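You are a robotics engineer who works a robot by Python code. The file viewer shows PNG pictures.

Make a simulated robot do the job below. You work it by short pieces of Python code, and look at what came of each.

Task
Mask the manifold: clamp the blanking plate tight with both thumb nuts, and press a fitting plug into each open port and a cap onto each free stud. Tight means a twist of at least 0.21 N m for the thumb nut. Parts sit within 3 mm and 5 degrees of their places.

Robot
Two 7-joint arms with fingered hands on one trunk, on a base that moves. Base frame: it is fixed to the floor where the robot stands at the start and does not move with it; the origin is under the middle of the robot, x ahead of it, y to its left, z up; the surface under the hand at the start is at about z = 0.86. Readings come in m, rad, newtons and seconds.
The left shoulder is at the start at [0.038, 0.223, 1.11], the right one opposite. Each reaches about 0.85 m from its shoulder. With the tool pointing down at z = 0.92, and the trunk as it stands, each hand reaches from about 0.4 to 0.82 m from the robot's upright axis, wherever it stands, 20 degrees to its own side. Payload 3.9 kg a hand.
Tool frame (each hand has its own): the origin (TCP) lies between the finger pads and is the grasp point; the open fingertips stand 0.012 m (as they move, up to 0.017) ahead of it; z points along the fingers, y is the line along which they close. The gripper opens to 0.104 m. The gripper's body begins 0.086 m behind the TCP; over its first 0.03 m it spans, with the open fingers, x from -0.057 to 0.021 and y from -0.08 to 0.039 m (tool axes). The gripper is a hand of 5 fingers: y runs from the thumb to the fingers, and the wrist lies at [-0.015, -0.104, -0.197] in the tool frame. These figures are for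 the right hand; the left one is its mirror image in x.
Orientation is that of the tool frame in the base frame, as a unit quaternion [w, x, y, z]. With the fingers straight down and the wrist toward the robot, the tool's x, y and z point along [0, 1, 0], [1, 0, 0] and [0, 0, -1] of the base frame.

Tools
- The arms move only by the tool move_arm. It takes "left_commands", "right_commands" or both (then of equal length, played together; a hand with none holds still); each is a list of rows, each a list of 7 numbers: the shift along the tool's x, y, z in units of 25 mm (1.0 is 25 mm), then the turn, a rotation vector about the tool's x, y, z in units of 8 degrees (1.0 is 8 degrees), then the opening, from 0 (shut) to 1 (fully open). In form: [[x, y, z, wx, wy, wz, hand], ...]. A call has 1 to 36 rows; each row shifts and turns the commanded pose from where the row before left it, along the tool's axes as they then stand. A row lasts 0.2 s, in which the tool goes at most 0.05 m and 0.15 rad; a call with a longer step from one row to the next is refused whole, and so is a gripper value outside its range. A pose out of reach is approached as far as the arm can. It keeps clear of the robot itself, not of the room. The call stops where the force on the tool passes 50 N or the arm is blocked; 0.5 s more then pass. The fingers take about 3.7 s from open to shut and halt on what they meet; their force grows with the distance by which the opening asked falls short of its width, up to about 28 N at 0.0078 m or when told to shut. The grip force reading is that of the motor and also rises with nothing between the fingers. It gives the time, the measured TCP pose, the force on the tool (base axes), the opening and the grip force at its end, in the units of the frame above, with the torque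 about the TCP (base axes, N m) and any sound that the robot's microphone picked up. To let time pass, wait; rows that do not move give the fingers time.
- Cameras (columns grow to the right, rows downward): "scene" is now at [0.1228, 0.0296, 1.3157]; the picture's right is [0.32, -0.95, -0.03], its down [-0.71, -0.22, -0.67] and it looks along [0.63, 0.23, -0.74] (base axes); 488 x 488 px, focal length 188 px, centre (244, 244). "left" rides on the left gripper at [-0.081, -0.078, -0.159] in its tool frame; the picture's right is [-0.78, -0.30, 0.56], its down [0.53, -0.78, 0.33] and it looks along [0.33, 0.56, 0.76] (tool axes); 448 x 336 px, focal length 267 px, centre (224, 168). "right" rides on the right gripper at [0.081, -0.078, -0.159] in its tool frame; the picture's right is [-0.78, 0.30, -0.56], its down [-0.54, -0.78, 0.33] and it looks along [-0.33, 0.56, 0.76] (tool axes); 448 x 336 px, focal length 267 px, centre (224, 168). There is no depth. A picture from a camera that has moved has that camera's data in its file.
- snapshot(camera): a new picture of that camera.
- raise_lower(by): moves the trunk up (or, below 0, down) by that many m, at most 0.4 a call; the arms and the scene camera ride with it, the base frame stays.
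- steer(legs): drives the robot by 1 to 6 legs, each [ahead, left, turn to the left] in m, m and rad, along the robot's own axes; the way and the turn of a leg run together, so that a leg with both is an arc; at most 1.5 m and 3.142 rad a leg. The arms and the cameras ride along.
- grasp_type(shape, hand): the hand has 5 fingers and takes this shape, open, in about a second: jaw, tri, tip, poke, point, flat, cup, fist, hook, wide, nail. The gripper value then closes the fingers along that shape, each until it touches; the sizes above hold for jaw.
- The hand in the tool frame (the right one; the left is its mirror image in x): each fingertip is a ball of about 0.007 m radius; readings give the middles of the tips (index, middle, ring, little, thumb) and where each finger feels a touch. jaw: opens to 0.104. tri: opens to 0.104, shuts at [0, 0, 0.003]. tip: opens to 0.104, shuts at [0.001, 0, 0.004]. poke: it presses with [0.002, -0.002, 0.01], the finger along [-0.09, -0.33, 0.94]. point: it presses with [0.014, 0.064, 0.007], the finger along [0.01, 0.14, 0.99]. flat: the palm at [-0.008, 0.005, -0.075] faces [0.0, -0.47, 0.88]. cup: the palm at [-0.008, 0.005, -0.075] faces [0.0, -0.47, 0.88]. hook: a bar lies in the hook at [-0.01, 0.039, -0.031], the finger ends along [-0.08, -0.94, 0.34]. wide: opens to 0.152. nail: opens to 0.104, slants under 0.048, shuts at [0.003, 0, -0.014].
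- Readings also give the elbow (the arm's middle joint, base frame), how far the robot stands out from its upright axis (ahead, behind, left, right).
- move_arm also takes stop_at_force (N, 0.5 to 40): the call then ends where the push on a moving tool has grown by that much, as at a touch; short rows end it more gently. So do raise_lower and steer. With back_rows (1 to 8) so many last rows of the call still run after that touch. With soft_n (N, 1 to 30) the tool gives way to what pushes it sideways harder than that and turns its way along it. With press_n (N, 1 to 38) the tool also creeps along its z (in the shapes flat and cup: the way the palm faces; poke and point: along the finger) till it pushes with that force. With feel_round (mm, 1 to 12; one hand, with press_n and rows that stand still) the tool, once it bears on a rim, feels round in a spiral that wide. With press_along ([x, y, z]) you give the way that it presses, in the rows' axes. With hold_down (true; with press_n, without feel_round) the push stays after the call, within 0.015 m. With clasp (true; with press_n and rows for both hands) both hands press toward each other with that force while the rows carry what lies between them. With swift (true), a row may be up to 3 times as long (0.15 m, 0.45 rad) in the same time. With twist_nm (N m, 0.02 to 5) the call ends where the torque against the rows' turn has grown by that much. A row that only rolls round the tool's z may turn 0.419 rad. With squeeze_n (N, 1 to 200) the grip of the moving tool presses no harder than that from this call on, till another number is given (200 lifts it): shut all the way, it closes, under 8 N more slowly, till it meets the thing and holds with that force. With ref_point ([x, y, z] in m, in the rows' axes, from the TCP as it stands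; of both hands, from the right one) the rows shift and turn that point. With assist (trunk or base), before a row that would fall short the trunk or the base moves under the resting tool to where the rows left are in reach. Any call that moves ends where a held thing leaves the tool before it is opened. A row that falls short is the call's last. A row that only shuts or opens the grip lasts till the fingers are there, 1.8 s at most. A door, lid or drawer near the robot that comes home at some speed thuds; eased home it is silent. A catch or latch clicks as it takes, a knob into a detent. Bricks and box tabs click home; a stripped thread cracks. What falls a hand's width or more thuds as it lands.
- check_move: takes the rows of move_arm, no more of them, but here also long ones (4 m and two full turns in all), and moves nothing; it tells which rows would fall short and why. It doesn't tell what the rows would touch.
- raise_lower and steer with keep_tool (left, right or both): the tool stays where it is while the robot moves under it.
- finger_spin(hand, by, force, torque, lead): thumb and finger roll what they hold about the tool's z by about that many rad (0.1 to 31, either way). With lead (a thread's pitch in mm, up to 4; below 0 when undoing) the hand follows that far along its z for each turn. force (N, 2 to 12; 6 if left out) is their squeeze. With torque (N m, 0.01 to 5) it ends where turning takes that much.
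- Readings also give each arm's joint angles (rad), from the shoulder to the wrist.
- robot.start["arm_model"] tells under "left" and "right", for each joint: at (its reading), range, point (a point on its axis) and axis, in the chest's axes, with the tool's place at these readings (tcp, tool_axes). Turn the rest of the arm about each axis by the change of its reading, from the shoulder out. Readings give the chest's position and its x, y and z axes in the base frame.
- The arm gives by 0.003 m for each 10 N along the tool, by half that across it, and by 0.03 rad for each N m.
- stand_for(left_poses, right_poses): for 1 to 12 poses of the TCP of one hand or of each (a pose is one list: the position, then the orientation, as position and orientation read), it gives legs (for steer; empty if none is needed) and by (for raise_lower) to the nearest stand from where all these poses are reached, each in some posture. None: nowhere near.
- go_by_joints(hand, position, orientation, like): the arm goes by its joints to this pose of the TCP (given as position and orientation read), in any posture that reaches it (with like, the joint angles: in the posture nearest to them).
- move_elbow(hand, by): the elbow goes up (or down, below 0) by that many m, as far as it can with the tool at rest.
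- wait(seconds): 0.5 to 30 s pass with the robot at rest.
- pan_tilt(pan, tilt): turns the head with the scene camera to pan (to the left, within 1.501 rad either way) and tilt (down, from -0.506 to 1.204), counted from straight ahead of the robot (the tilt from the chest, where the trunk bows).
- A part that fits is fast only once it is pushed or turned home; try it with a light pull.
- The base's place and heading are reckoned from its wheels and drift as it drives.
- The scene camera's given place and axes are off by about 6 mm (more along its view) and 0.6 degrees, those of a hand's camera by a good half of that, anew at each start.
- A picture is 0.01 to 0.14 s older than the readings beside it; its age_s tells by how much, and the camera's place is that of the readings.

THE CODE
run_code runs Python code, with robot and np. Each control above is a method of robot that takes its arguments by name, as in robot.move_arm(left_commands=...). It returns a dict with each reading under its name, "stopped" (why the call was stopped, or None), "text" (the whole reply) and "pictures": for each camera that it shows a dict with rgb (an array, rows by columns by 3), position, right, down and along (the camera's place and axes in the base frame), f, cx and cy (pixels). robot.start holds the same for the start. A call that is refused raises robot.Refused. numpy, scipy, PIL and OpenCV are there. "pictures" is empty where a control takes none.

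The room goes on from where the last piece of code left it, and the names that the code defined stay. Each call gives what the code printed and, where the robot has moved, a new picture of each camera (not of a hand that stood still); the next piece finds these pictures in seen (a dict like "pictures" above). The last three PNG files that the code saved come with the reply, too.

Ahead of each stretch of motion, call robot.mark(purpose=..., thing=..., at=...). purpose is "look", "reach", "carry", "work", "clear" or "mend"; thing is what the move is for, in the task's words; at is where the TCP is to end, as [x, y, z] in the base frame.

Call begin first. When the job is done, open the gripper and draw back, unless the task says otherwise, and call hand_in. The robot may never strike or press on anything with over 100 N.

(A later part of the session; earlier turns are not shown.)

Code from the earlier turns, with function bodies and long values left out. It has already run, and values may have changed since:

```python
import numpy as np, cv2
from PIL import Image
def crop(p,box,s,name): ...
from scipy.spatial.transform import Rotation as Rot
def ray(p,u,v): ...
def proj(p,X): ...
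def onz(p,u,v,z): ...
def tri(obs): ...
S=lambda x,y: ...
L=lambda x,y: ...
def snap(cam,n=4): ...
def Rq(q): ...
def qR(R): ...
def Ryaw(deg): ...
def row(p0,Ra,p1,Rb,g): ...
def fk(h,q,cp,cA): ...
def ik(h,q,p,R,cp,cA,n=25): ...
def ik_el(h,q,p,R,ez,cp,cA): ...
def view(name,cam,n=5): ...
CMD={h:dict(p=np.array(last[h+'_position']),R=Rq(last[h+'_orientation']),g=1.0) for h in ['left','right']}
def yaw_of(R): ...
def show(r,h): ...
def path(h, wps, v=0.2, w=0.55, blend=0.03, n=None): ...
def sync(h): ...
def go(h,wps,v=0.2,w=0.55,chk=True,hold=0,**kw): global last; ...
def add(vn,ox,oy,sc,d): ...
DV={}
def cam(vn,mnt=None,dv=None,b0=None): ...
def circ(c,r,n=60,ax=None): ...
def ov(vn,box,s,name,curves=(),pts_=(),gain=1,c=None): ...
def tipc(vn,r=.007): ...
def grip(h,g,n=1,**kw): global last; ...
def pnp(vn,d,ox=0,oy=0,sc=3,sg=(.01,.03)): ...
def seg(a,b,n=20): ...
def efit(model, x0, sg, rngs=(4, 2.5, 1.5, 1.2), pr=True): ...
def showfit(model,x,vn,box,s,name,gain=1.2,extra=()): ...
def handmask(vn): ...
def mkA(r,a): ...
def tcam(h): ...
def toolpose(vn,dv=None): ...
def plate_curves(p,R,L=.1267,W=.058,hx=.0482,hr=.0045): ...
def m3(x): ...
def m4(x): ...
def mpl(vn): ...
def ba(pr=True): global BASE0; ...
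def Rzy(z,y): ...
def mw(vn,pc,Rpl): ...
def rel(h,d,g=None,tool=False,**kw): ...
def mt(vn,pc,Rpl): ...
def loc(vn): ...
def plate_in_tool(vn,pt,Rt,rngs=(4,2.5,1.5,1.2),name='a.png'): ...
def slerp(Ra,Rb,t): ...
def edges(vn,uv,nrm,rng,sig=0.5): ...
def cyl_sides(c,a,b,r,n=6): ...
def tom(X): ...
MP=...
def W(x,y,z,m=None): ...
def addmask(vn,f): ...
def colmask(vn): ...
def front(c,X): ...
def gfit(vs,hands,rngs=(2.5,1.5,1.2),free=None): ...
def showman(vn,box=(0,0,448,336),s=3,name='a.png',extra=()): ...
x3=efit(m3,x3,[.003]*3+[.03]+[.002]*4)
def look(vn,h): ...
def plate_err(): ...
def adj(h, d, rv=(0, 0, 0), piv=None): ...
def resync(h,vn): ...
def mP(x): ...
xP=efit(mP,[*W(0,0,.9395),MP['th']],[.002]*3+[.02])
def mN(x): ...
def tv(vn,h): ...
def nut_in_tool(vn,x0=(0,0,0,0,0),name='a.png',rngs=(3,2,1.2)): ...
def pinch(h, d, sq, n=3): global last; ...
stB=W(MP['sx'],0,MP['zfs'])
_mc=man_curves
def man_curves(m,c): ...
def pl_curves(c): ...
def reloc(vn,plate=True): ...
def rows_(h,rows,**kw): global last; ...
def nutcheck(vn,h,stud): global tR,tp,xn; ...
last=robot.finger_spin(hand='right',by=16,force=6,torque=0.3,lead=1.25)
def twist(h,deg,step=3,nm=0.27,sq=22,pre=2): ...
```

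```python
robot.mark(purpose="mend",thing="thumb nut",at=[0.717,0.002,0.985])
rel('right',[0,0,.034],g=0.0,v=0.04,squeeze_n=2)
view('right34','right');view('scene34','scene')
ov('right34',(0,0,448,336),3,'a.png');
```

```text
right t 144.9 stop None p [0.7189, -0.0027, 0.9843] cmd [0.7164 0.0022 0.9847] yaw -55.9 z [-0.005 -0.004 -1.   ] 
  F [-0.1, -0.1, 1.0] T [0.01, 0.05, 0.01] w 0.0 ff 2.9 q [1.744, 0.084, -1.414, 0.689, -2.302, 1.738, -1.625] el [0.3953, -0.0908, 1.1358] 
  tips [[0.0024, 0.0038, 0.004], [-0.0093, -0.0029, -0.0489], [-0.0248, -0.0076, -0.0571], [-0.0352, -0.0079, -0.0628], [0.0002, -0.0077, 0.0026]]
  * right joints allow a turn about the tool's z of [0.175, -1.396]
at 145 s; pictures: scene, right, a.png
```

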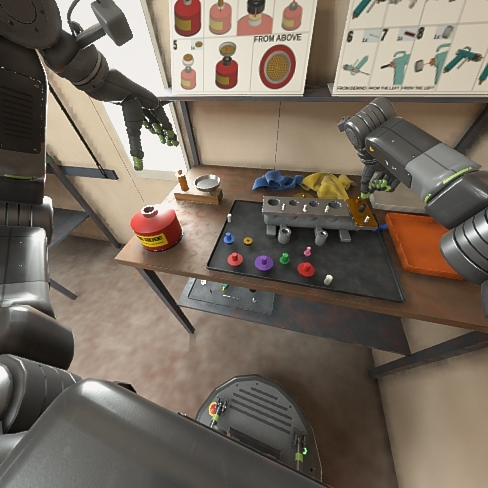

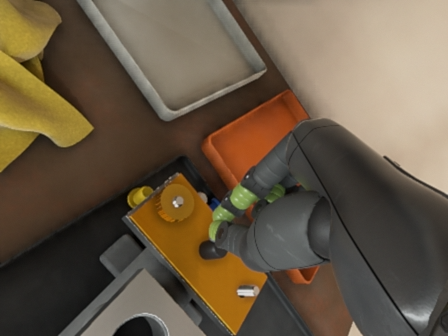

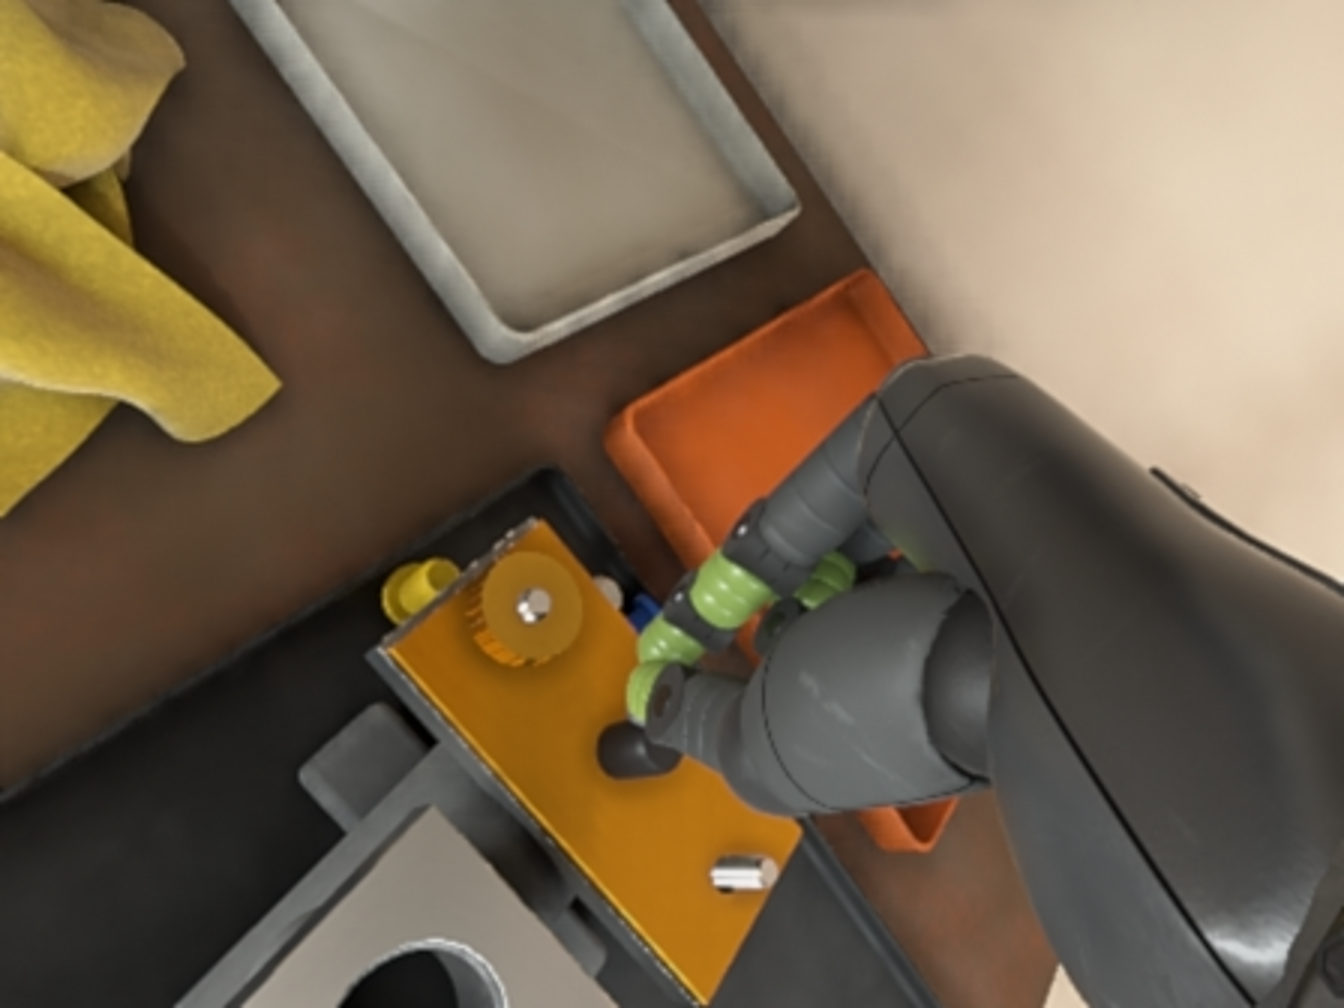

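```python
MP0=dict(MP);xP0=xP.copy()
c=cam('right34');a=onz(c,540/3,602/3,.9563);b=onz(c,767/3,872/3,.9563);print(a,b,np.linalg.norm(a-b))
MP['x'],MP['y']=((a+b)/2)[:2];MP['th']=np.arctan2(*(a-b)[1::-1])
def mS(vn,m): return lambda x:[(vn,cam(vn,dv=x),X,None) for X in _mc(m,cam(vn,dv=x))[4:8]+_mc(m,cam(vn,dv=x))[9:17]]
DV['scene25']=efit(mS('scene25',MP0),np.zeros(6),[.001]*3+[.003]*3,rngs=(2,1.2,1));DV['scene34']=DV['scene25']
def mM(vs):
    def f(x):
        m={**MP,'x':x[0],'y':x[1],'th':x[2]};out=[]
        for vn in vs:
            c=cam(vn);C=_mc(m,c);out+=[(vn,c,X,front(c,X)) for X in C[4:8]+C[9:17]+(C[2:3]+C[19:23] if 'scene' not in vn else [])]
        return out
    return f
handmask('right34')
x=efit(mM(['right34','scene34']),[MP['x'],MP['y'],MP['th']],[.003,.003,.02],rngs=(3,2,1.2));MP['x'],MP['y'],MP['th']=x
showfit(mM(['right34','scene34']),x,'right34',(60,150,290,336),5,'a.png');showfit(mM(['right34','scene34']),x,'scene34',(245,180,400,265),8,'b.png')
def mP(vs): return lambda x:[(vn,cam(vn),X,None) for vn in vs for X in plate_curves(x[:3],Rot.from_euler('z',x[3]),*x3[4:])[:4]+cyl_sides(cam(vn),x[:3],x[:3]+[0,0,.02],.008)]
xP=efit(mP(['right34']),[*W(-.001,0,.9402),MP['th']],[.002,.002,.0002,.02])
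stB=W(MP['sx'],0,MP['zfs']);stF=W(-MP['sx'],0,MP['zfs']);print(stB,stF,np.degrees(MP['th']),'centre moved',W(0,.15,0)-W(0,.15,0,MP0))
```

```text
[0.7469 0.0053 0.9563] [ 0.6532 -0.0173  0.9563] 0.09639901619279977
fit [-0.0008 -0.0003 -0.0004  0.0009 -0.0008 -0.0007] n 283 med 0.28 sd [0.0008 0.0008 0.0007 0.0014 0.0014 0.0013]
fit [ 0.6997 -0.0057  0.2375] n 356 med 0.34 sd [0.0001 0.0001 0.0008]
fit [ 0.7    -0.0054  0.9398  0.2429] n 69 med 0.18 sd [0.0001 0.0001 0.0001 0.0012]
[0.7466 0.0056 0.9563] [ 0.6528 -0.0171  0.9563] 13.60837829523446 centre moved [ 0.0124 -0.0017  0.    ]
at 145 s; pictures: a.png, b.png
```

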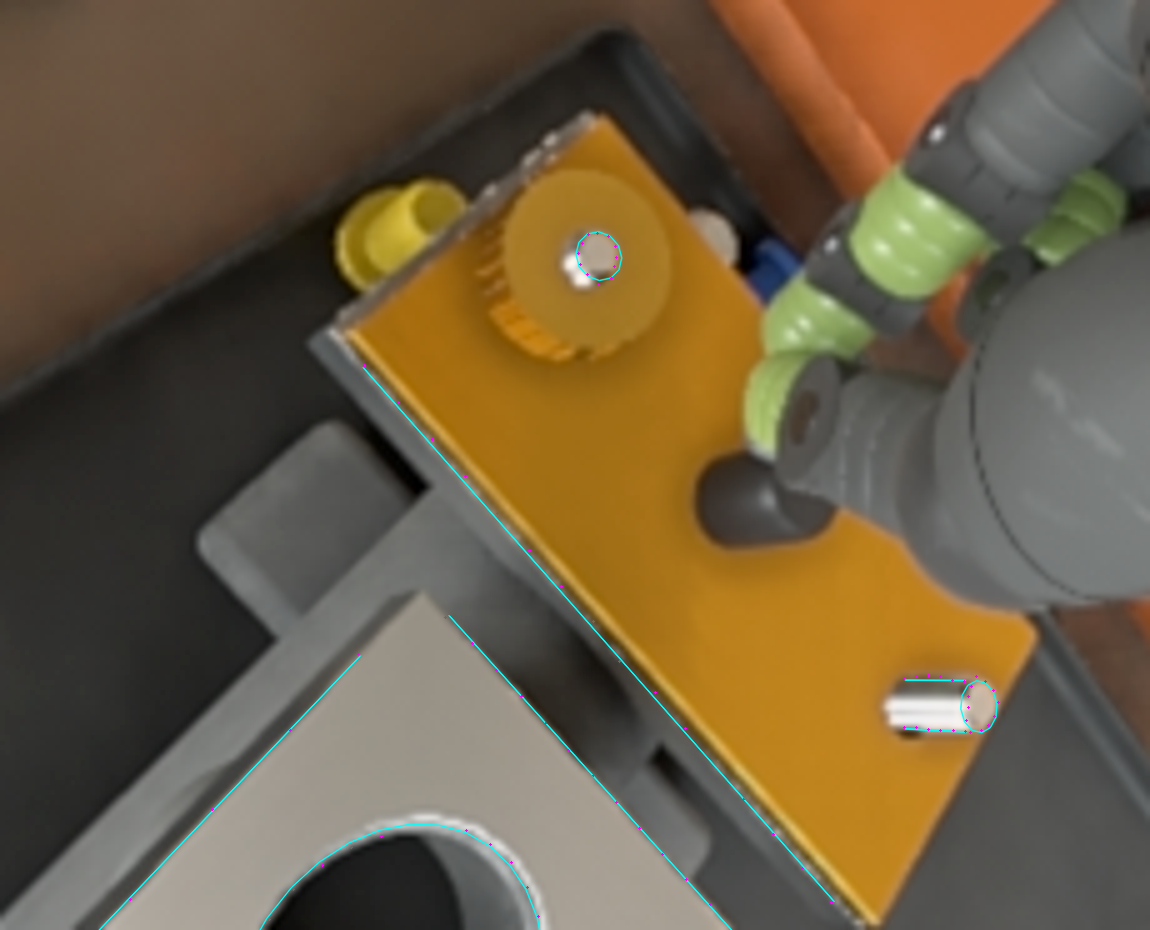

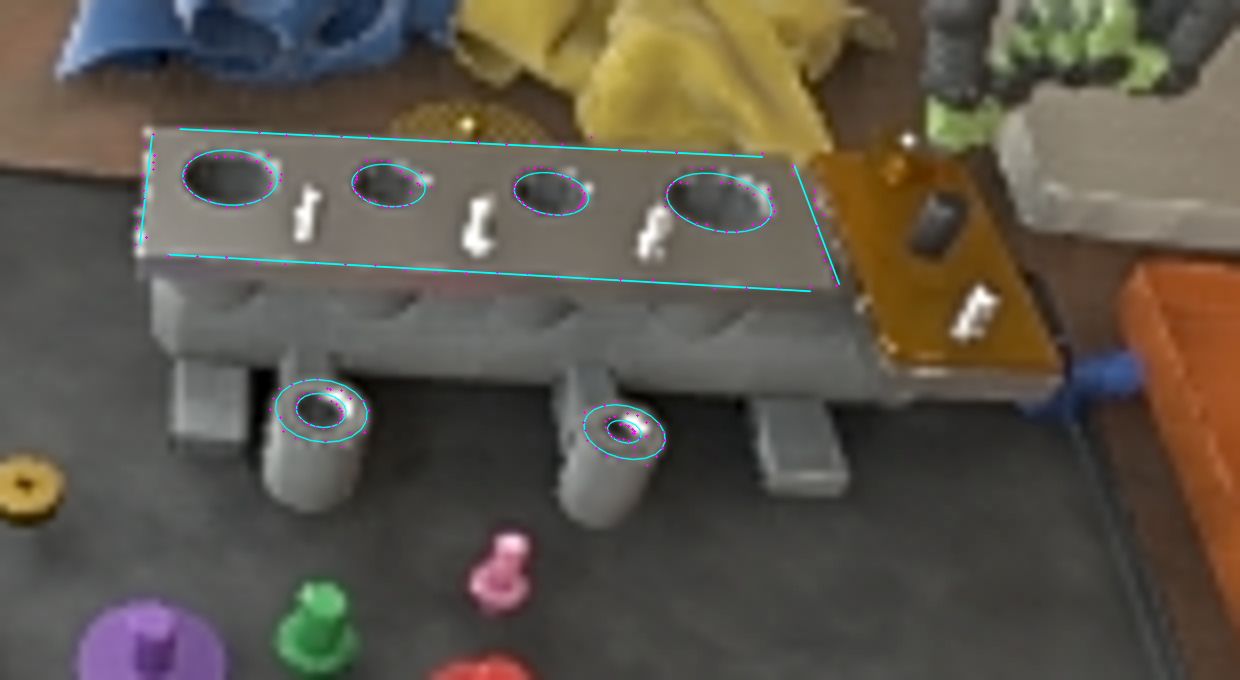

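```python
resync('right','right34')
robot.mark(purpose="reach",thing="second thumb nut",at=[0.521,0.304,0.878])
go('right',[([0.70,0.01,1.02],Ryaw(-42),0.15),([0.54,0.25,1.01],Ryaw(5),0.43),([0.513,0.304,0.975],Ryaw(8),0.43)],v=0.18,w=0.55)
view('right35','right');m=reloc('right35',False);showman('right35');
```

```text
right t 148.2 stop None p [0.5103, 0.3028, 0.9765] cmd [0.513 0.304 0.975] yaw 8.0 z [ 0.001  0.004 -1.   ] 
  F [-0.7, -0.7, 0.7] T [-0.02, -0.01, 0.02] w 0.0435 ff 0.0 q [1.775, -0.103, -1.489, 1.415, -2.117, 1.555, -1.726] el [0.3886, -0.031, 1.1479] 
  tips [[0.0002, 0.0286, 0.0034], [-0.0093, -0.0029, -0.047], [-0.0251, -0.0075, -0.0551], [-0.0371, -0.0081, -0.0625], [0.0001, -0.0296, 0.0029]]
  * right joints allow a turn about the tool's z of [0.698, -1.047]
fit [-0.0003  0.0003  0.0001 -0.0003 -0.0004  0.    ] n 3 med 0.2 sd [0.0003 0.0004 0.0005 0.0009 0.0009 0.001 ]
at 148 s; pictures: scene, right, a.png
```

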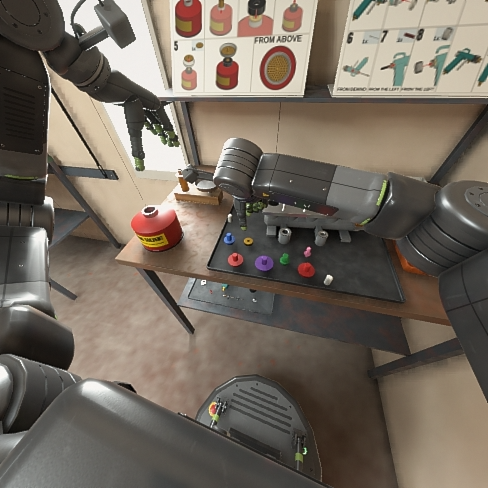

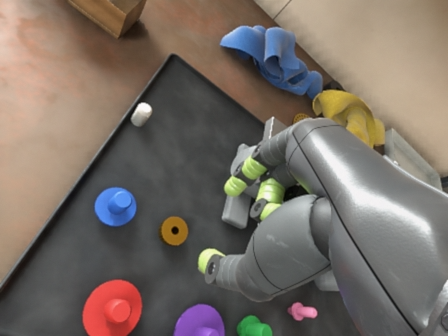

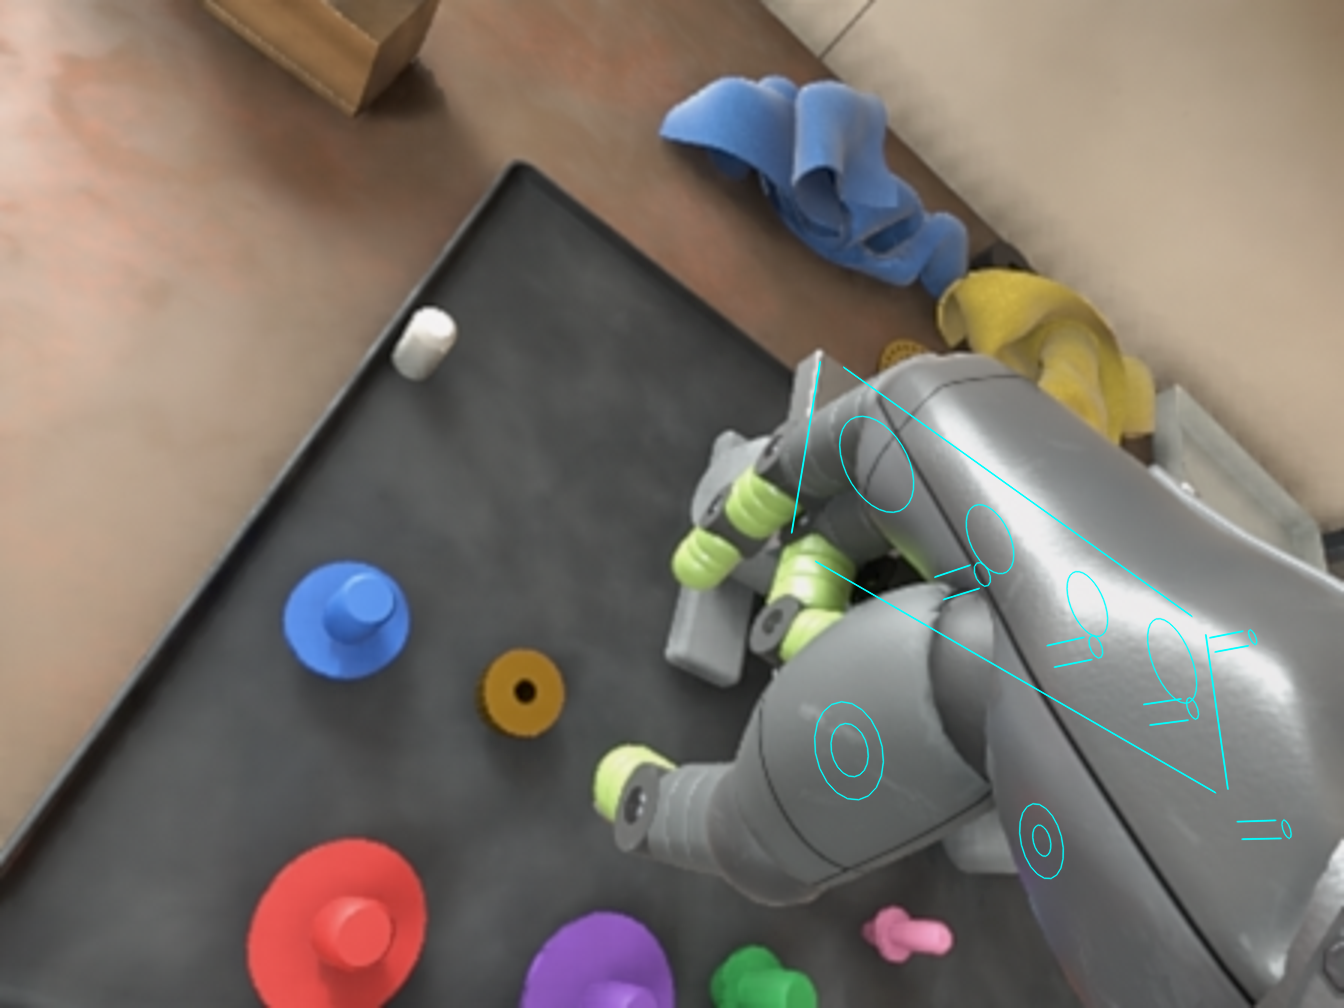

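```python
c=cam('right35');n1=onz(c,525/3,691/3,.8779);print(n1,toolpose('right35')[0])
print('blue1',onz(c,367/3,598/3,.901),'red1',onz(c,358/3,933/3,.901),'cap1',onz(c,435/3,328/3,.889))
resync('right','right35')
go('right',[(n1+[-.003,0,.04],Ryaw(8),0.43),(n1+[-.001,0,.001],None,0.43)],v=0.08)
tp,tR=tv('right36','right');xn=nut_in_tool('right36',np.r_[tR.inv().apply(n1-tp),0,0]);print(tp)
```

```text
[0.5212 0.3037 0.8779] [0.5108 0.3037 0.9757]
blue1 [0.5066 0.3642 0.901 ] red1 [0.4373 0.3141 0.901 ] cap1 [0.604  0.4053 0.889 ]
right t 150.5 stop None p [0.5223, 0.3034, 0.8781] cmd [0.5202 0.3037 0.8789] yaw 8.0 z [ 0.002 -0.004 -1.   ] 
  F [0.1, -0.3, -0.6] T [-0.01, 0.0, 0.0] w 0.0435 ff 0.1 q [1.63, -0.112, -1.637, 1.382, -2.243, 1.419, -1.665] el [0.3877, -0.0279, 1.0956] 
  tips [[0.0002, 0.0286, 0.0034], [-0.0093, -0.0029, -0.047], [-0.0251, -0.0075, -0.0551], [-0.0371, -0.0081, -0.0625], [0.0001, -0.0296, 0.0029]]
  * right joints allow a turn about the tool's z of [0.698, -1.047]
fit [-0.0027  0.001   0.0019  0.0124 -0.0031] n 68 med 0.14 sd [0.0004 0.0003 0.0007 0.0097 0.0098]
[0.5207 0.3057 0.8777]
at 150 s; pictures: scene, right, a.png
```

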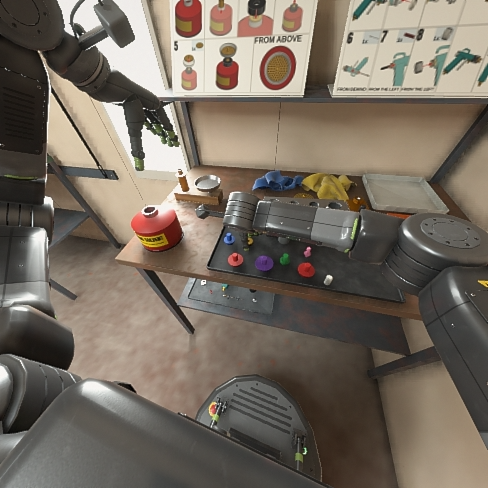

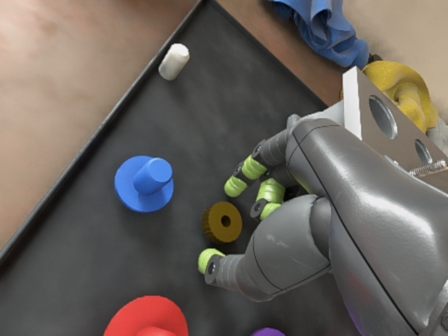

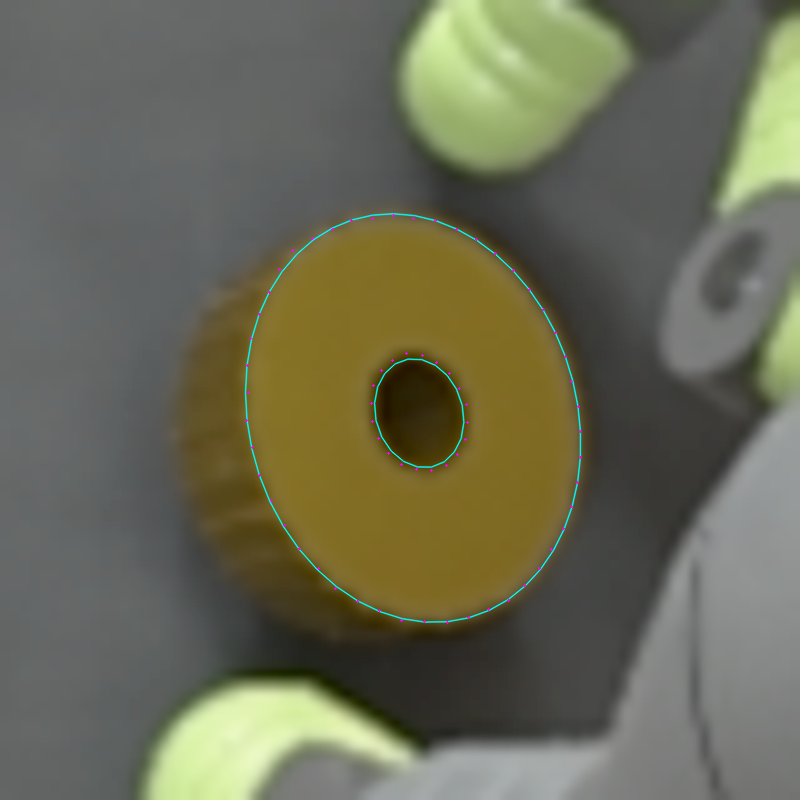

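```python
pinch('right',[-.002,-.001,.0008],5.5)
tp,tR=tv('right37','right');xn=nut_in_tool('right37',[0,.002,0,0,0]);print(tp)
```

```text
right t 152.7 stop None p [0.5219, 0.3008, 0.8763] cmd [0.5195 0.3016 0.8781] yaw 8.0 z [ 0.002 -0.004 -1.   ] 
  F [0.3, 0.1, 0.6] T [0.0, 0.01, 0.02] w 0.0215 ff 5.8 q [1.63, -0.105, -1.639, 1.393, -2.244, 1.421, -1.66] el [0.3884, -0.0316, 1.0975] 
  tips [[0.0001, 0.0172, 0.0038], [-0.0092, -0.0038, -0.0548], [-0.0253, -0.006, -0.0625], [-0.0362, -0.009, -0.0686], [0.0, -0.0208, 0.0031]]
  * left_mean force [-0.12, 0.01, -0.27]
  * right_mean force [0.09, 0.31, 0.09]
  * right_touch [[0.0, 0.0139, 0.0037], None, None, None, [-0.0003, -0.0146, 0.0036]]
  * right joints allow a turn about the tool's z of [0.698, -1.047]
fit [ 0.0001  0.0003 -0.0003  0.022  -0.0118] n 49 med 0.17 sd [0.0006 0.0006 0.0011 0.0173 0.0134]
[0.5213 0.302  0.8776]
at 153 s; pictures: scene, right, a.png
```

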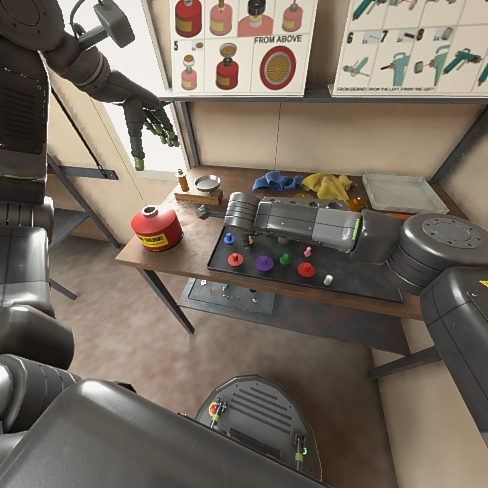

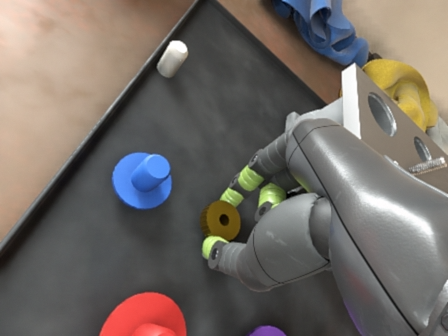

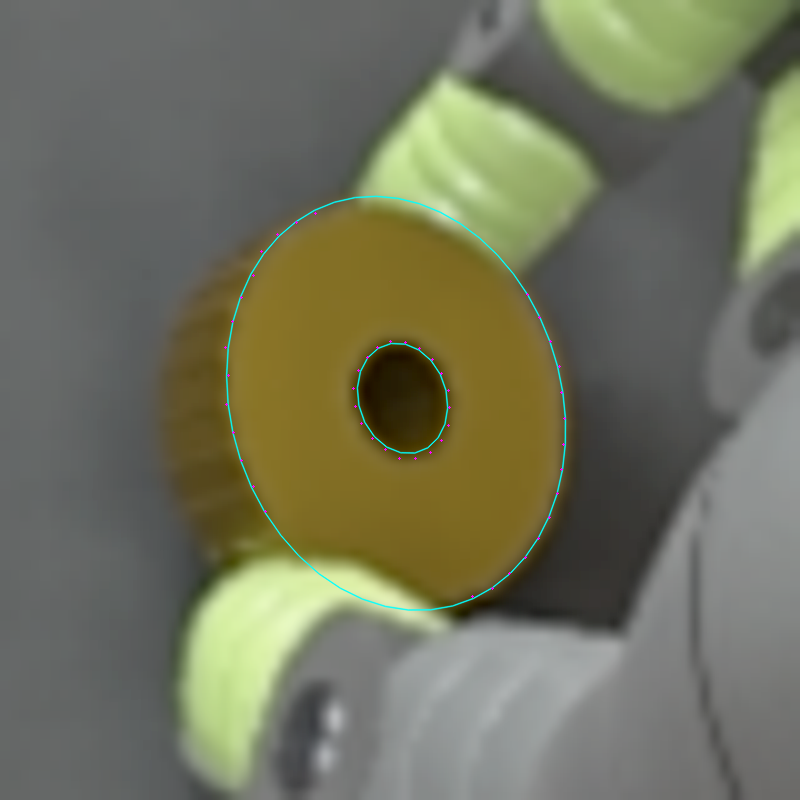

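```python
resync('right','right37')
Rn=Ryaw(-22);tg=stF+[0,0,.021]-Rn.apply(xn[:3])
robot.mark(purpose="carry",thing="second thumb nut",at=list(tg-[0,0,.02]))
go('right',[([.515,.302,.93],None,0),([.515,.29,.985],Ryaw(5),0),([.56,.14,1.005],Ryaw(-8),0),(tg+[-.008,.008,.02],Rn,0),(tg,Rn,0)],v=0.15,w=0.45,hold=1)
nutcheck('right38','right',stF);c=cam('right38');showman('right38',name='b.png',extra=pl_curves(c)+[circ([*stF[:2],xP[2]],.004)]);
```

```text
right t 156.5 stop None p [0.6544, -0.0165, 0.9784] cmd [ 0.6525 -0.0171  0.977 ] yaw -21.6 z [ 0.001  0.003 -1.   ] 
  F [0.4, -0.7, -0.3] T [0.0, -0.01, -0.03] w 0.0214 ff 5.5 q [1.819, 0.529, -1.588, 1.463, -2.077, 1.501, -1.775] el [0.364, -0.2346, 1.1526] 
  tips [[0.0001, 0.0172, 0.0038], [-0.0091, -0.0021, -0.0587], [-0.0253, -0.0048, -0.0647], [-0.0369, -0.0058, -0.0695], [0.0, -0.0208, 0.0031]]
  * right_touch [[-0.0002, 0.0125, 0.0044], None, None, None, [-0.0001, -0.0149, 0.0028]]
  * right joints allow a turn about the tool's z of [1.396, -0.873]
fit [-0.     -0.0002  0.0002  0.0015  0.0009  0.0003] n 167 med 0.33 sd [0.0002 0.0002 0.0001 0.0008 0.0008 0.0007]
fit [-0.0005  0.001   0.001   0.0057 -0.002 ] n 48 med 0.22 sd [0.0005 0.0005 0.001  0.0174 0.0142]
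nut [0.0023 0.0001 0.0205] [ 0.0009  0.0084 -1.    ] tcp [ 0.6543 -0.0162  0.9778]
at 157 s; pictures: scene, right, a.png, b.png
```

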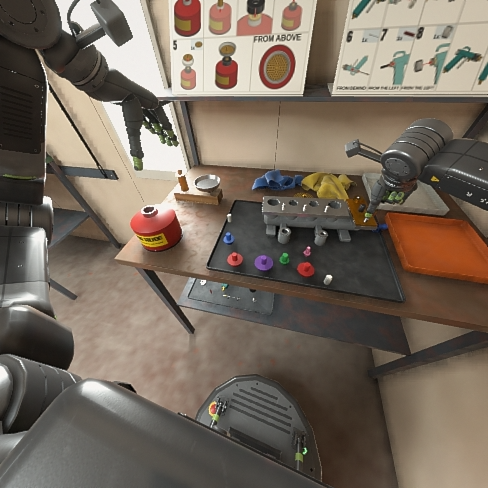

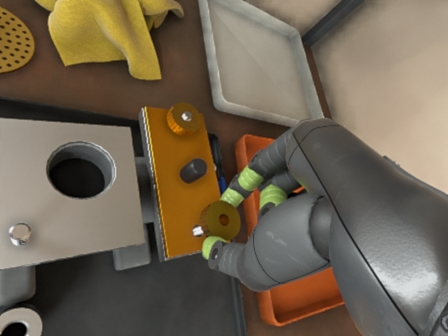

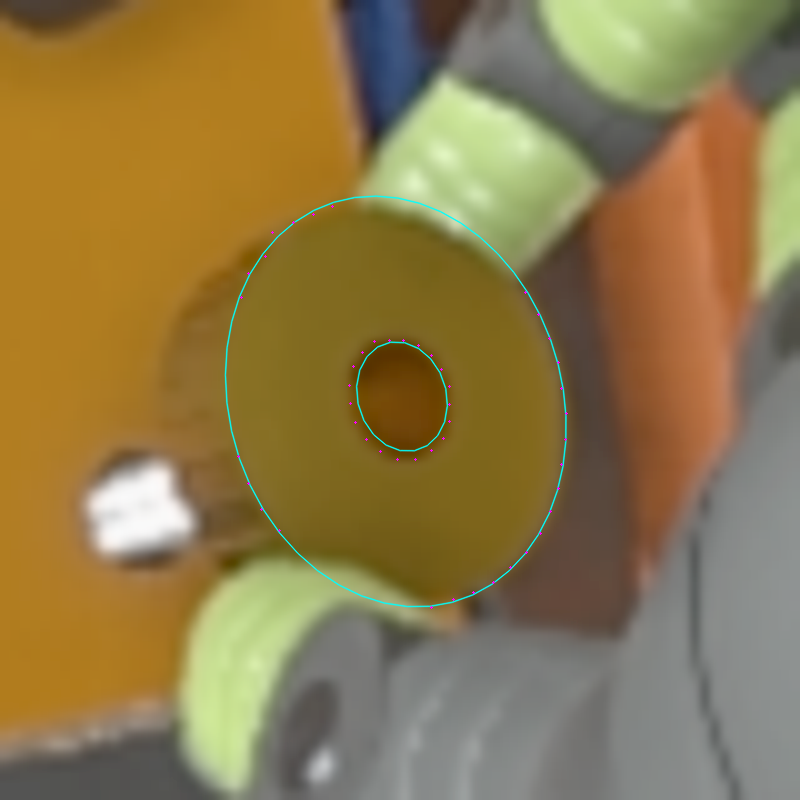

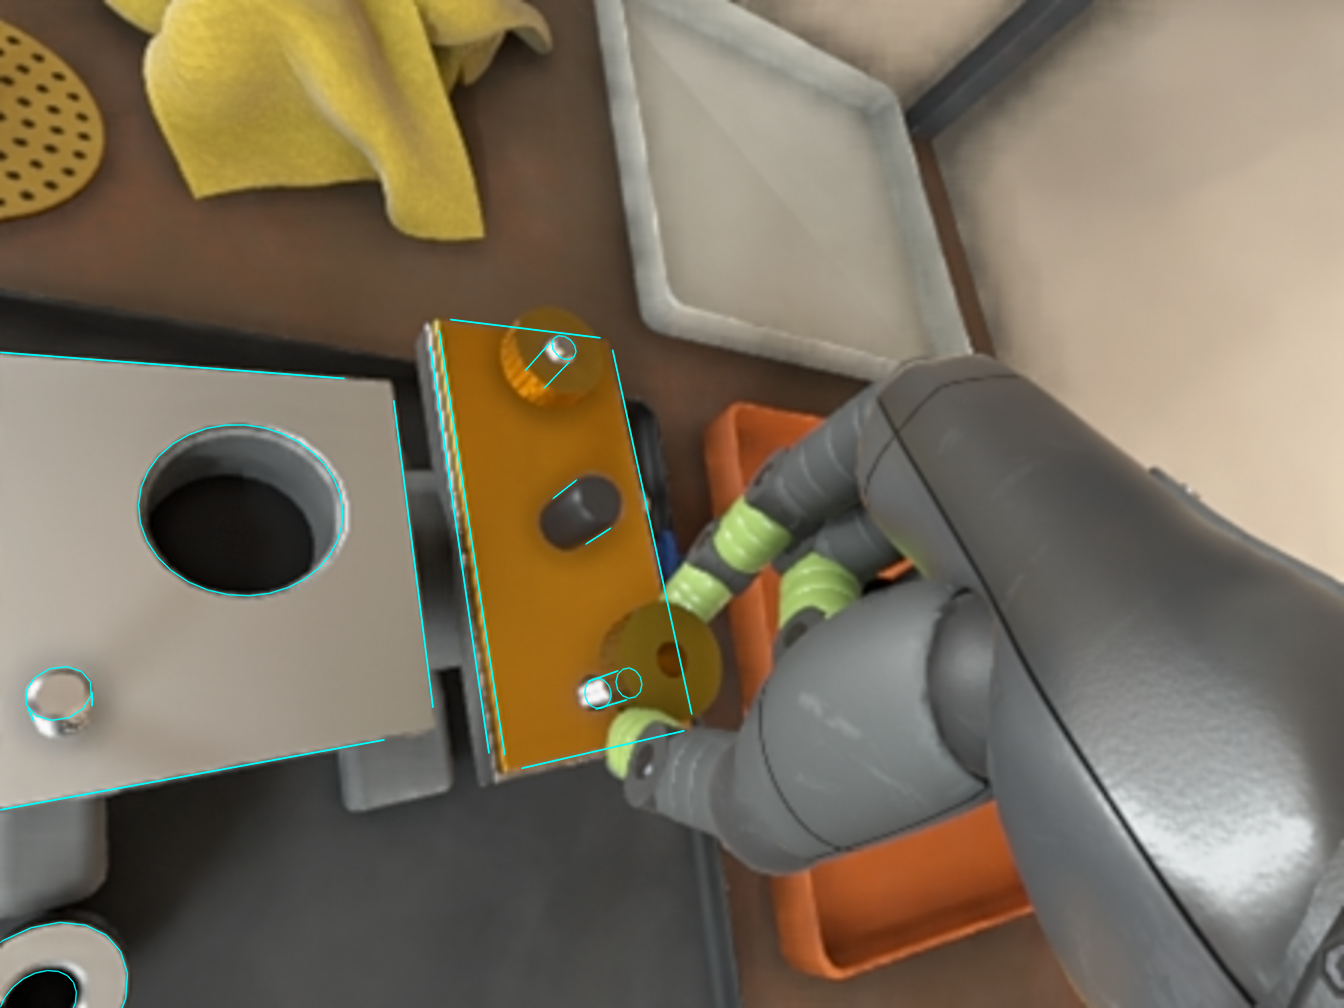

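```python
p=CMD['right']['p']+[-.0019,-.0005,-.004]
go('right',[(p,None,0),(p-[0,0,.018],None,0)],v=0.012,stop_at_force=2.5,squeeze_n=7,hold=2)
nutcheck('right39','right',stF)
```

```text
right t 158.3 stop stopped in row 6 (right hand): the force on the tool changed by as much as was asked; the commanded pose now lies on the row's line, as far along as the tool got p [0.6508, -0.0176, 0.9696] cmd [ 0.6506 -0.0176  0.955 ] yaw -21.6 z [ 0.001  0.003 -1.   ] 
  F [-0.1, -1.0, 0.1] T [-0.01, -0.02, 0.0] w 0.0223 ff 6.9 q [1.806, 0.539, -1.595, 1.485, -2.089, 1.496, -1.761] el [0.3656, -0.236, 1.1489] 
  tips [[0.0001, 0.0172, 0.0038], [-0.0091, -0.0014, -0.0587], [-0.0253, -0.0046, -0.0651], [-0.0369, -0.0058, -0.0695], [0.0, -0.0208, 0.0031]]
  * right_touch [[-0.0002, 0.0134, 0.0032], None, None, None, [-0.0002, -0.0146, 0.0031]]
  * right joints allow a turn about the tool's z of [1.396, -0.873]
  * stopped in row 6 (right hand) the force on the tool changed by as much as was asked; the commanded pose now lies on the row's line, as far along as the tool got
fit [0.     0.0007 0.     0.0003 0.0014 0.0004] n 169 med 0.31 sd [0.0002 0.0002 0.0001 0.0008 0.0008 0.0006]
fit [ 0.0001  0.0008 -0.0009  0.0331 -0.0275] n 47 med 0.26 sd [0.0005 0.0005 0.001  0.017  0.0152]
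nut [-0.0009 -0.0004  0.0156] [-0.0134  0.043  -0.9999] tcp [ 0.6511 -0.0173  0.971 ]
at 158 s; pictures: scene, right, a.png
```

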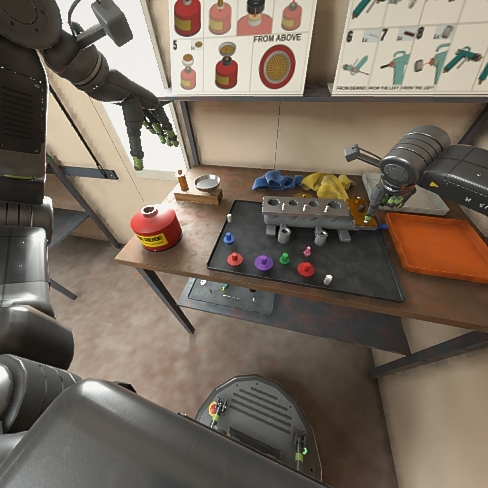

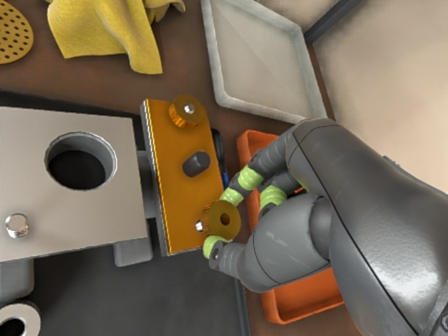

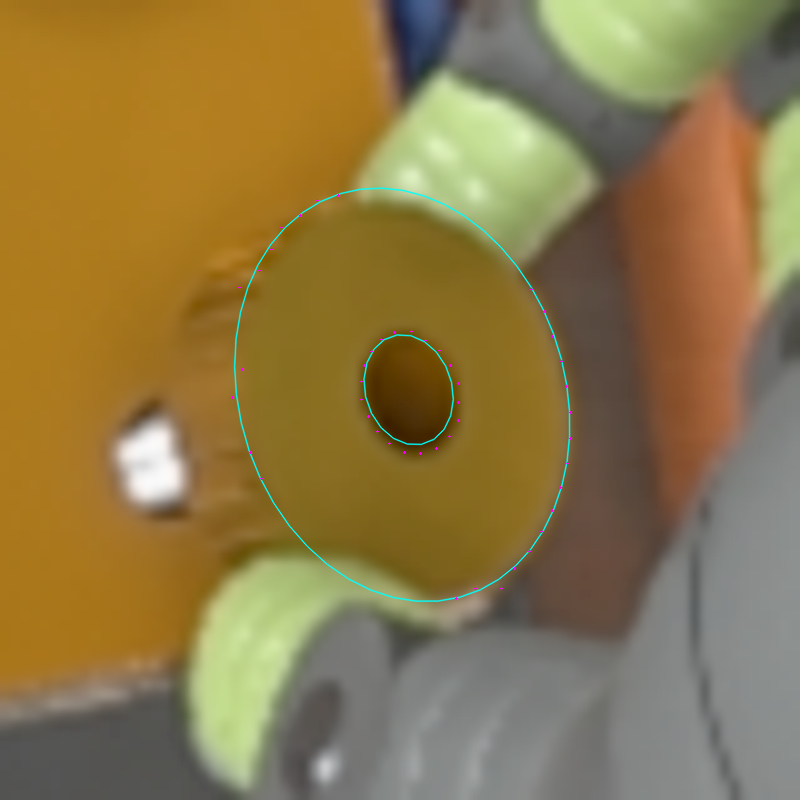

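```python
def slide(h,d,n=2,still=4,**kw):
    t=CMD[h]['R'].inv().apply(d)/.025/n;g=CMD[h]['g']
    return rows_(h,[list(t)+[0,0,0,g]]*n+[[0]*6+[g]]*still,**kw)
robot.mark(purpose="work",thing="second thumb nut",at=[*stF[:2],0.956])
slide('right',[.0009,0,0],still=6,press_n=2.5)
nutcheck('right40','right',stF)
```

```text
right t 160.2 stop None p [0.651, -0.0158, 0.9693] cmd [ 0.6508 -0.0176  0.9696] yaw -21.6 z [ 0.001  0.003 -1.   ] 
  F [2.3, -1.0, 2.1] T [0.01, 0.0, 0.01] w 0.0227 ff 6.7 q [1.805, 0.538, -1.595, 1.482, -2.091, 1.494, -1.759] el [0.3673, -0.237, 1.1491] 
  tips [[0.0008, 0.0184, 0.0041], [-0.0091, -0.0014, -0.0587], [-0.0253, -0.0046, -0.0651], [-0.0369, -0.0058, -0.0695], [0.0, -0.0208, 0.0031]]
  * left_mean force [0.18, 0.09, 0.0]
  * right_mean force [0.79, -0.78, 2.07]
  * right_touch [[-0.0002, 0.0132, 0.0037], None, None, None, [0.0002, -0.0142, 0.0031]]
  * right joints allow a turn about the tool's z of [1.396, -0.873]
fit [-0.0004 -0.0009 -0.0004  0.0004  0.0006  0.0014] n 168 med 0.3 sd [0.0002 0.0002 0.0001 0.0008 0.0008 0.0006]
fit [-0.0009  0.0013  0.0004  0.0138  0.0113] n 48 med 0.24 sd [0.0006 0.0005 0.0011 0.0175 0.0145]
nut [-0.0005 -0.0012  0.0132] [ 0.0175  0.0118 -0.9999] tcp [ 0.6514 -0.017   0.9699]
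at 160 s; pictures: scene, a.png
```

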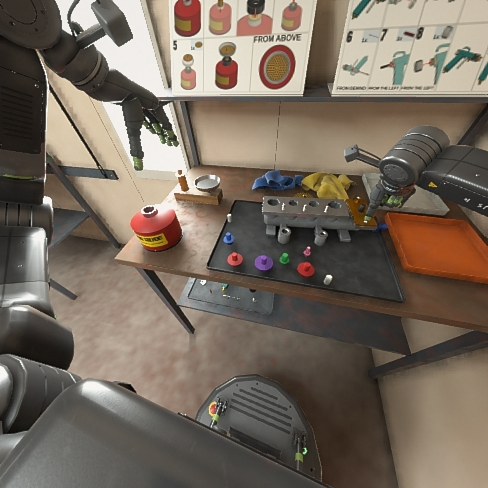

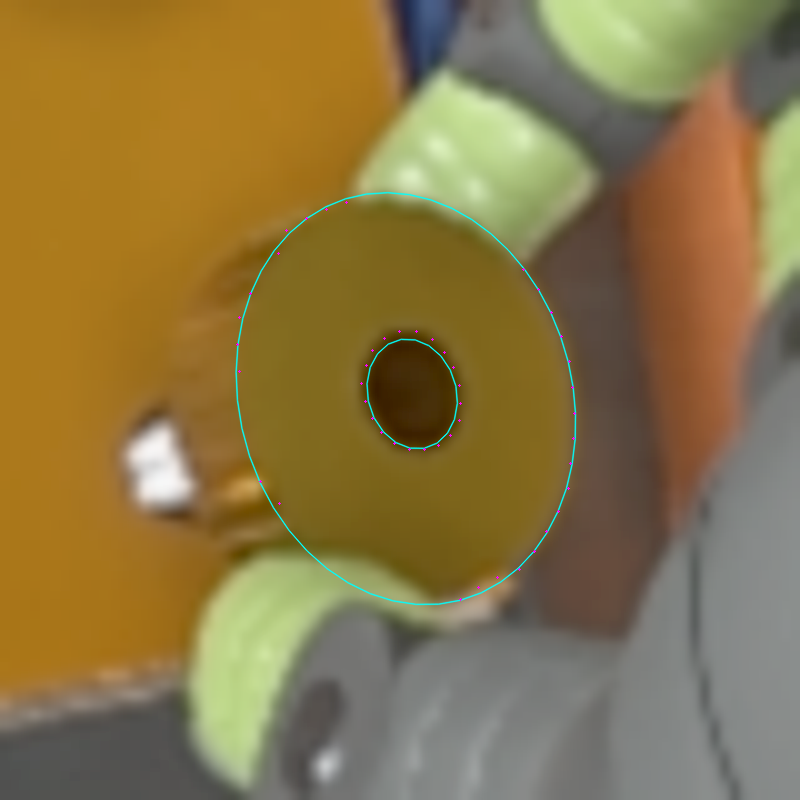

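```python
slide('right',[.0008,-.0009,0],still=8,press_n=2.5)
nutcheck('right41','right',stF)
```

```text
right t 162.4 stop None p [0.6519, -0.0178, 0.9632] cmd [ 0.651  -0.0158  0.9693] yaw -21.8 z [ 0.001  0.006 -1.   ] 
  F [0.3, -0.8, -0.9] T [0.0, 0.05, -0.01] w 0.0213 ff 7.0 q [1.796, 0.541, -1.6, 1.485, -2.098, 1.485, -1.754] el [0.3639, -0.2385, 1.1446] 
  tips [[0.0008, 0.0184, 0.0041], [-0.0091, -0.0014, -0.0587], [-0.0262, -0.0042, -0.0657], [-0.0365, -0.0044, -0.0713], [0.0009, -0.0197, 0.0027]]
  * left_mean force [0.17, 0.18, -0.06]
  * right_mean force [0.56, 0.08, -0.26]
  * right_touch [[-0.0007, 0.0131, 0.0036], None, None, None, [0.0011, -0.0144, 0.0028]]
  * right joints allow a turn about the tool's z of [1.396, -0.873]
fit [-0.0002  0.0003 -0.0006  0.0013  0.0008 -0.0003] n 162 med 0.3 sd [0.0002 0.0002 0.0001 0.0008 0.0008 0.0007]
fit [0.0002 0.001  0.0008 0.0141 0.022 ] n 51 med 0.32 sd [0.0005 0.0005 0.001  0.0168 0.017 ]
nut [ 0.0005 -0.0012  0.0058] [ 0.0286  0.0064 -0.9999] tcp [ 0.6522 -0.0181  0.9629]
at 162 s; pictures: scene, right, a.png
```

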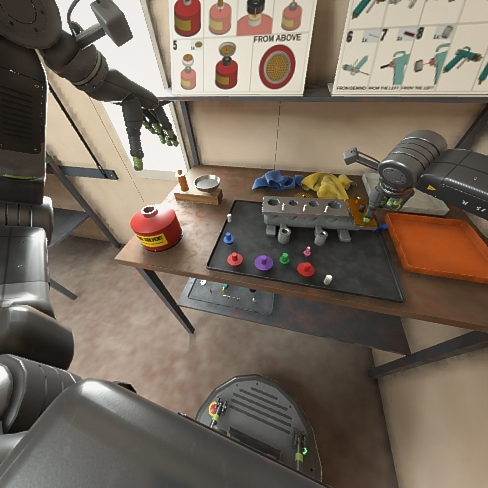

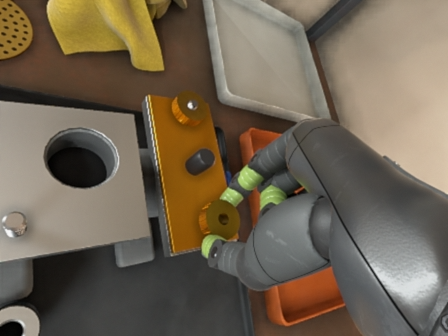

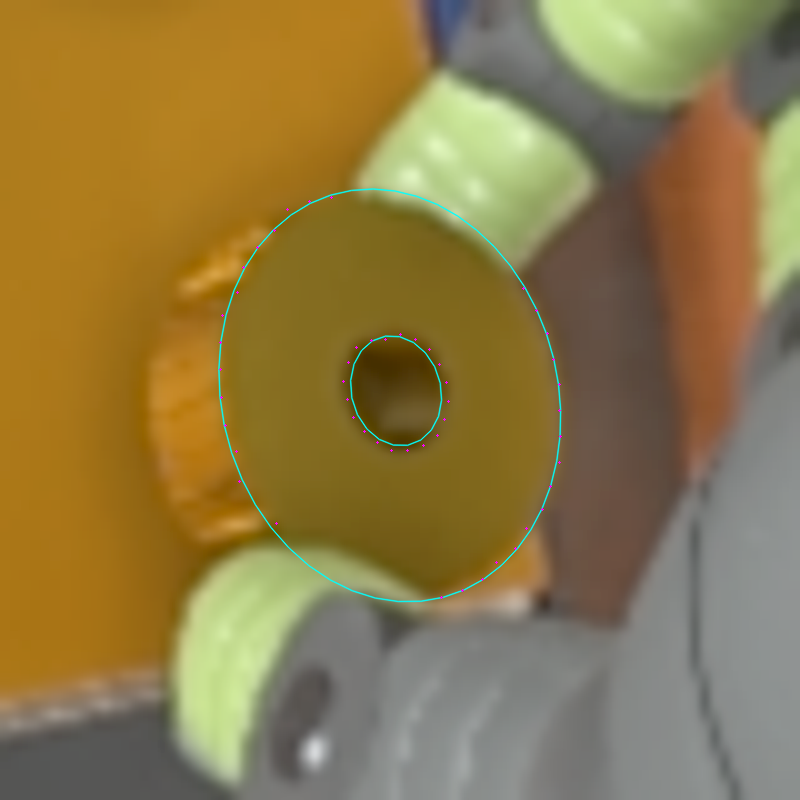

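```python
slide('right',[.0002,0,-.003],n=3,still=5,press_n=2.2)
if last['right_mean force'][2]>0.6 or last['right_position'][2]<0.9575:
    last=robot.finger_spin(hand='right',by=9,force=6,torque=0.09,lead=1.25);show(last,'right');sync('right')
xn=np.array([0,.001,.001,0,0]);nutcheck('right42','right',stF)
```

```text
right t 164.2 stop None p [0.6535, -0.0184, 0.9564] cmd [ 0.6519 -0.0178  0.9632] yaw -21.8 z [ 0.002  0.004 -1.   ] 
  F [-0.1, -1.1, 3.3] T [-0.03, 0.01, -0.04] w 0.0213 ff 6.8 q [1.784, 0.541, -1.606, 1.484, -2.107, 1.475, -1.747] el [0.3648, -0.2326, 1.1404] 
  tips [[0.0008, 0.0184, 0.0041], [-0.0091, -0.0014, -0.0587], [-0.0262, -0.0042, -0.0657], [-0.0365, -0.0044, -0.0713], [0.0003, -0.019, 0.0034]]
  * left_mean force [0.13, -0.02, 0.14]
  * right_mean force [-0.02, -0.22, 1.76]
  * right_touch [[-0.0003, 0.0132, 0.0049], None, None, None, [0.0001, -0.0133, 0.0029]]
  * right joints allow a turn about the tool's z of [1.396, -0.873]
right t 190.5 stop None p [0.6522, -0.0185, 0.9536] cmd [ 0.6535 -0.0184  0.9564] yaw -21.8 z [ 0.001  0.006 -1.   ] 
  F [0.3, 0.0, -0.6] T [0.01, 0.03, -0.01] w 0.0268 ff 0.1 q [1.782, 0.541, -1.606, 1.487, -2.108, 1.473, -1.745] el [0.3654, -0.2372, 1.1413] 
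  tips [[0.0089, 0.021, 0.0058], [-0.0095, -0.0024, -0.0506], [-0.0246, -0.0063, -0.0588], [-0.0375, -0.0062, -0.0665], [-0.0086, -0.0216, 0.0027]]
  * fingers rolled 9.006
  * strokes 13
fit [-0.0002  0.0006 -0.0002  0.0015  0.0013 -0.0002] n 168 med 0.33 sd [0.0002 0.0002 0.0001 0.0008 0.0008 0.0007]
fit [ 0.0003  0.0009 -0.0004  0.0226 -0.0464] n 60 med 0.22 sd [0.0006 0.0005 0.0011 0.0123 0.0116]
nut [ 0.0012 -0.0011 -0.0018] [-0.0328  0.0392 -1.    ] tcp [ 0.6531 -0.0182  0.9541]
at 191 s; pictures: scene, right, a.png
```

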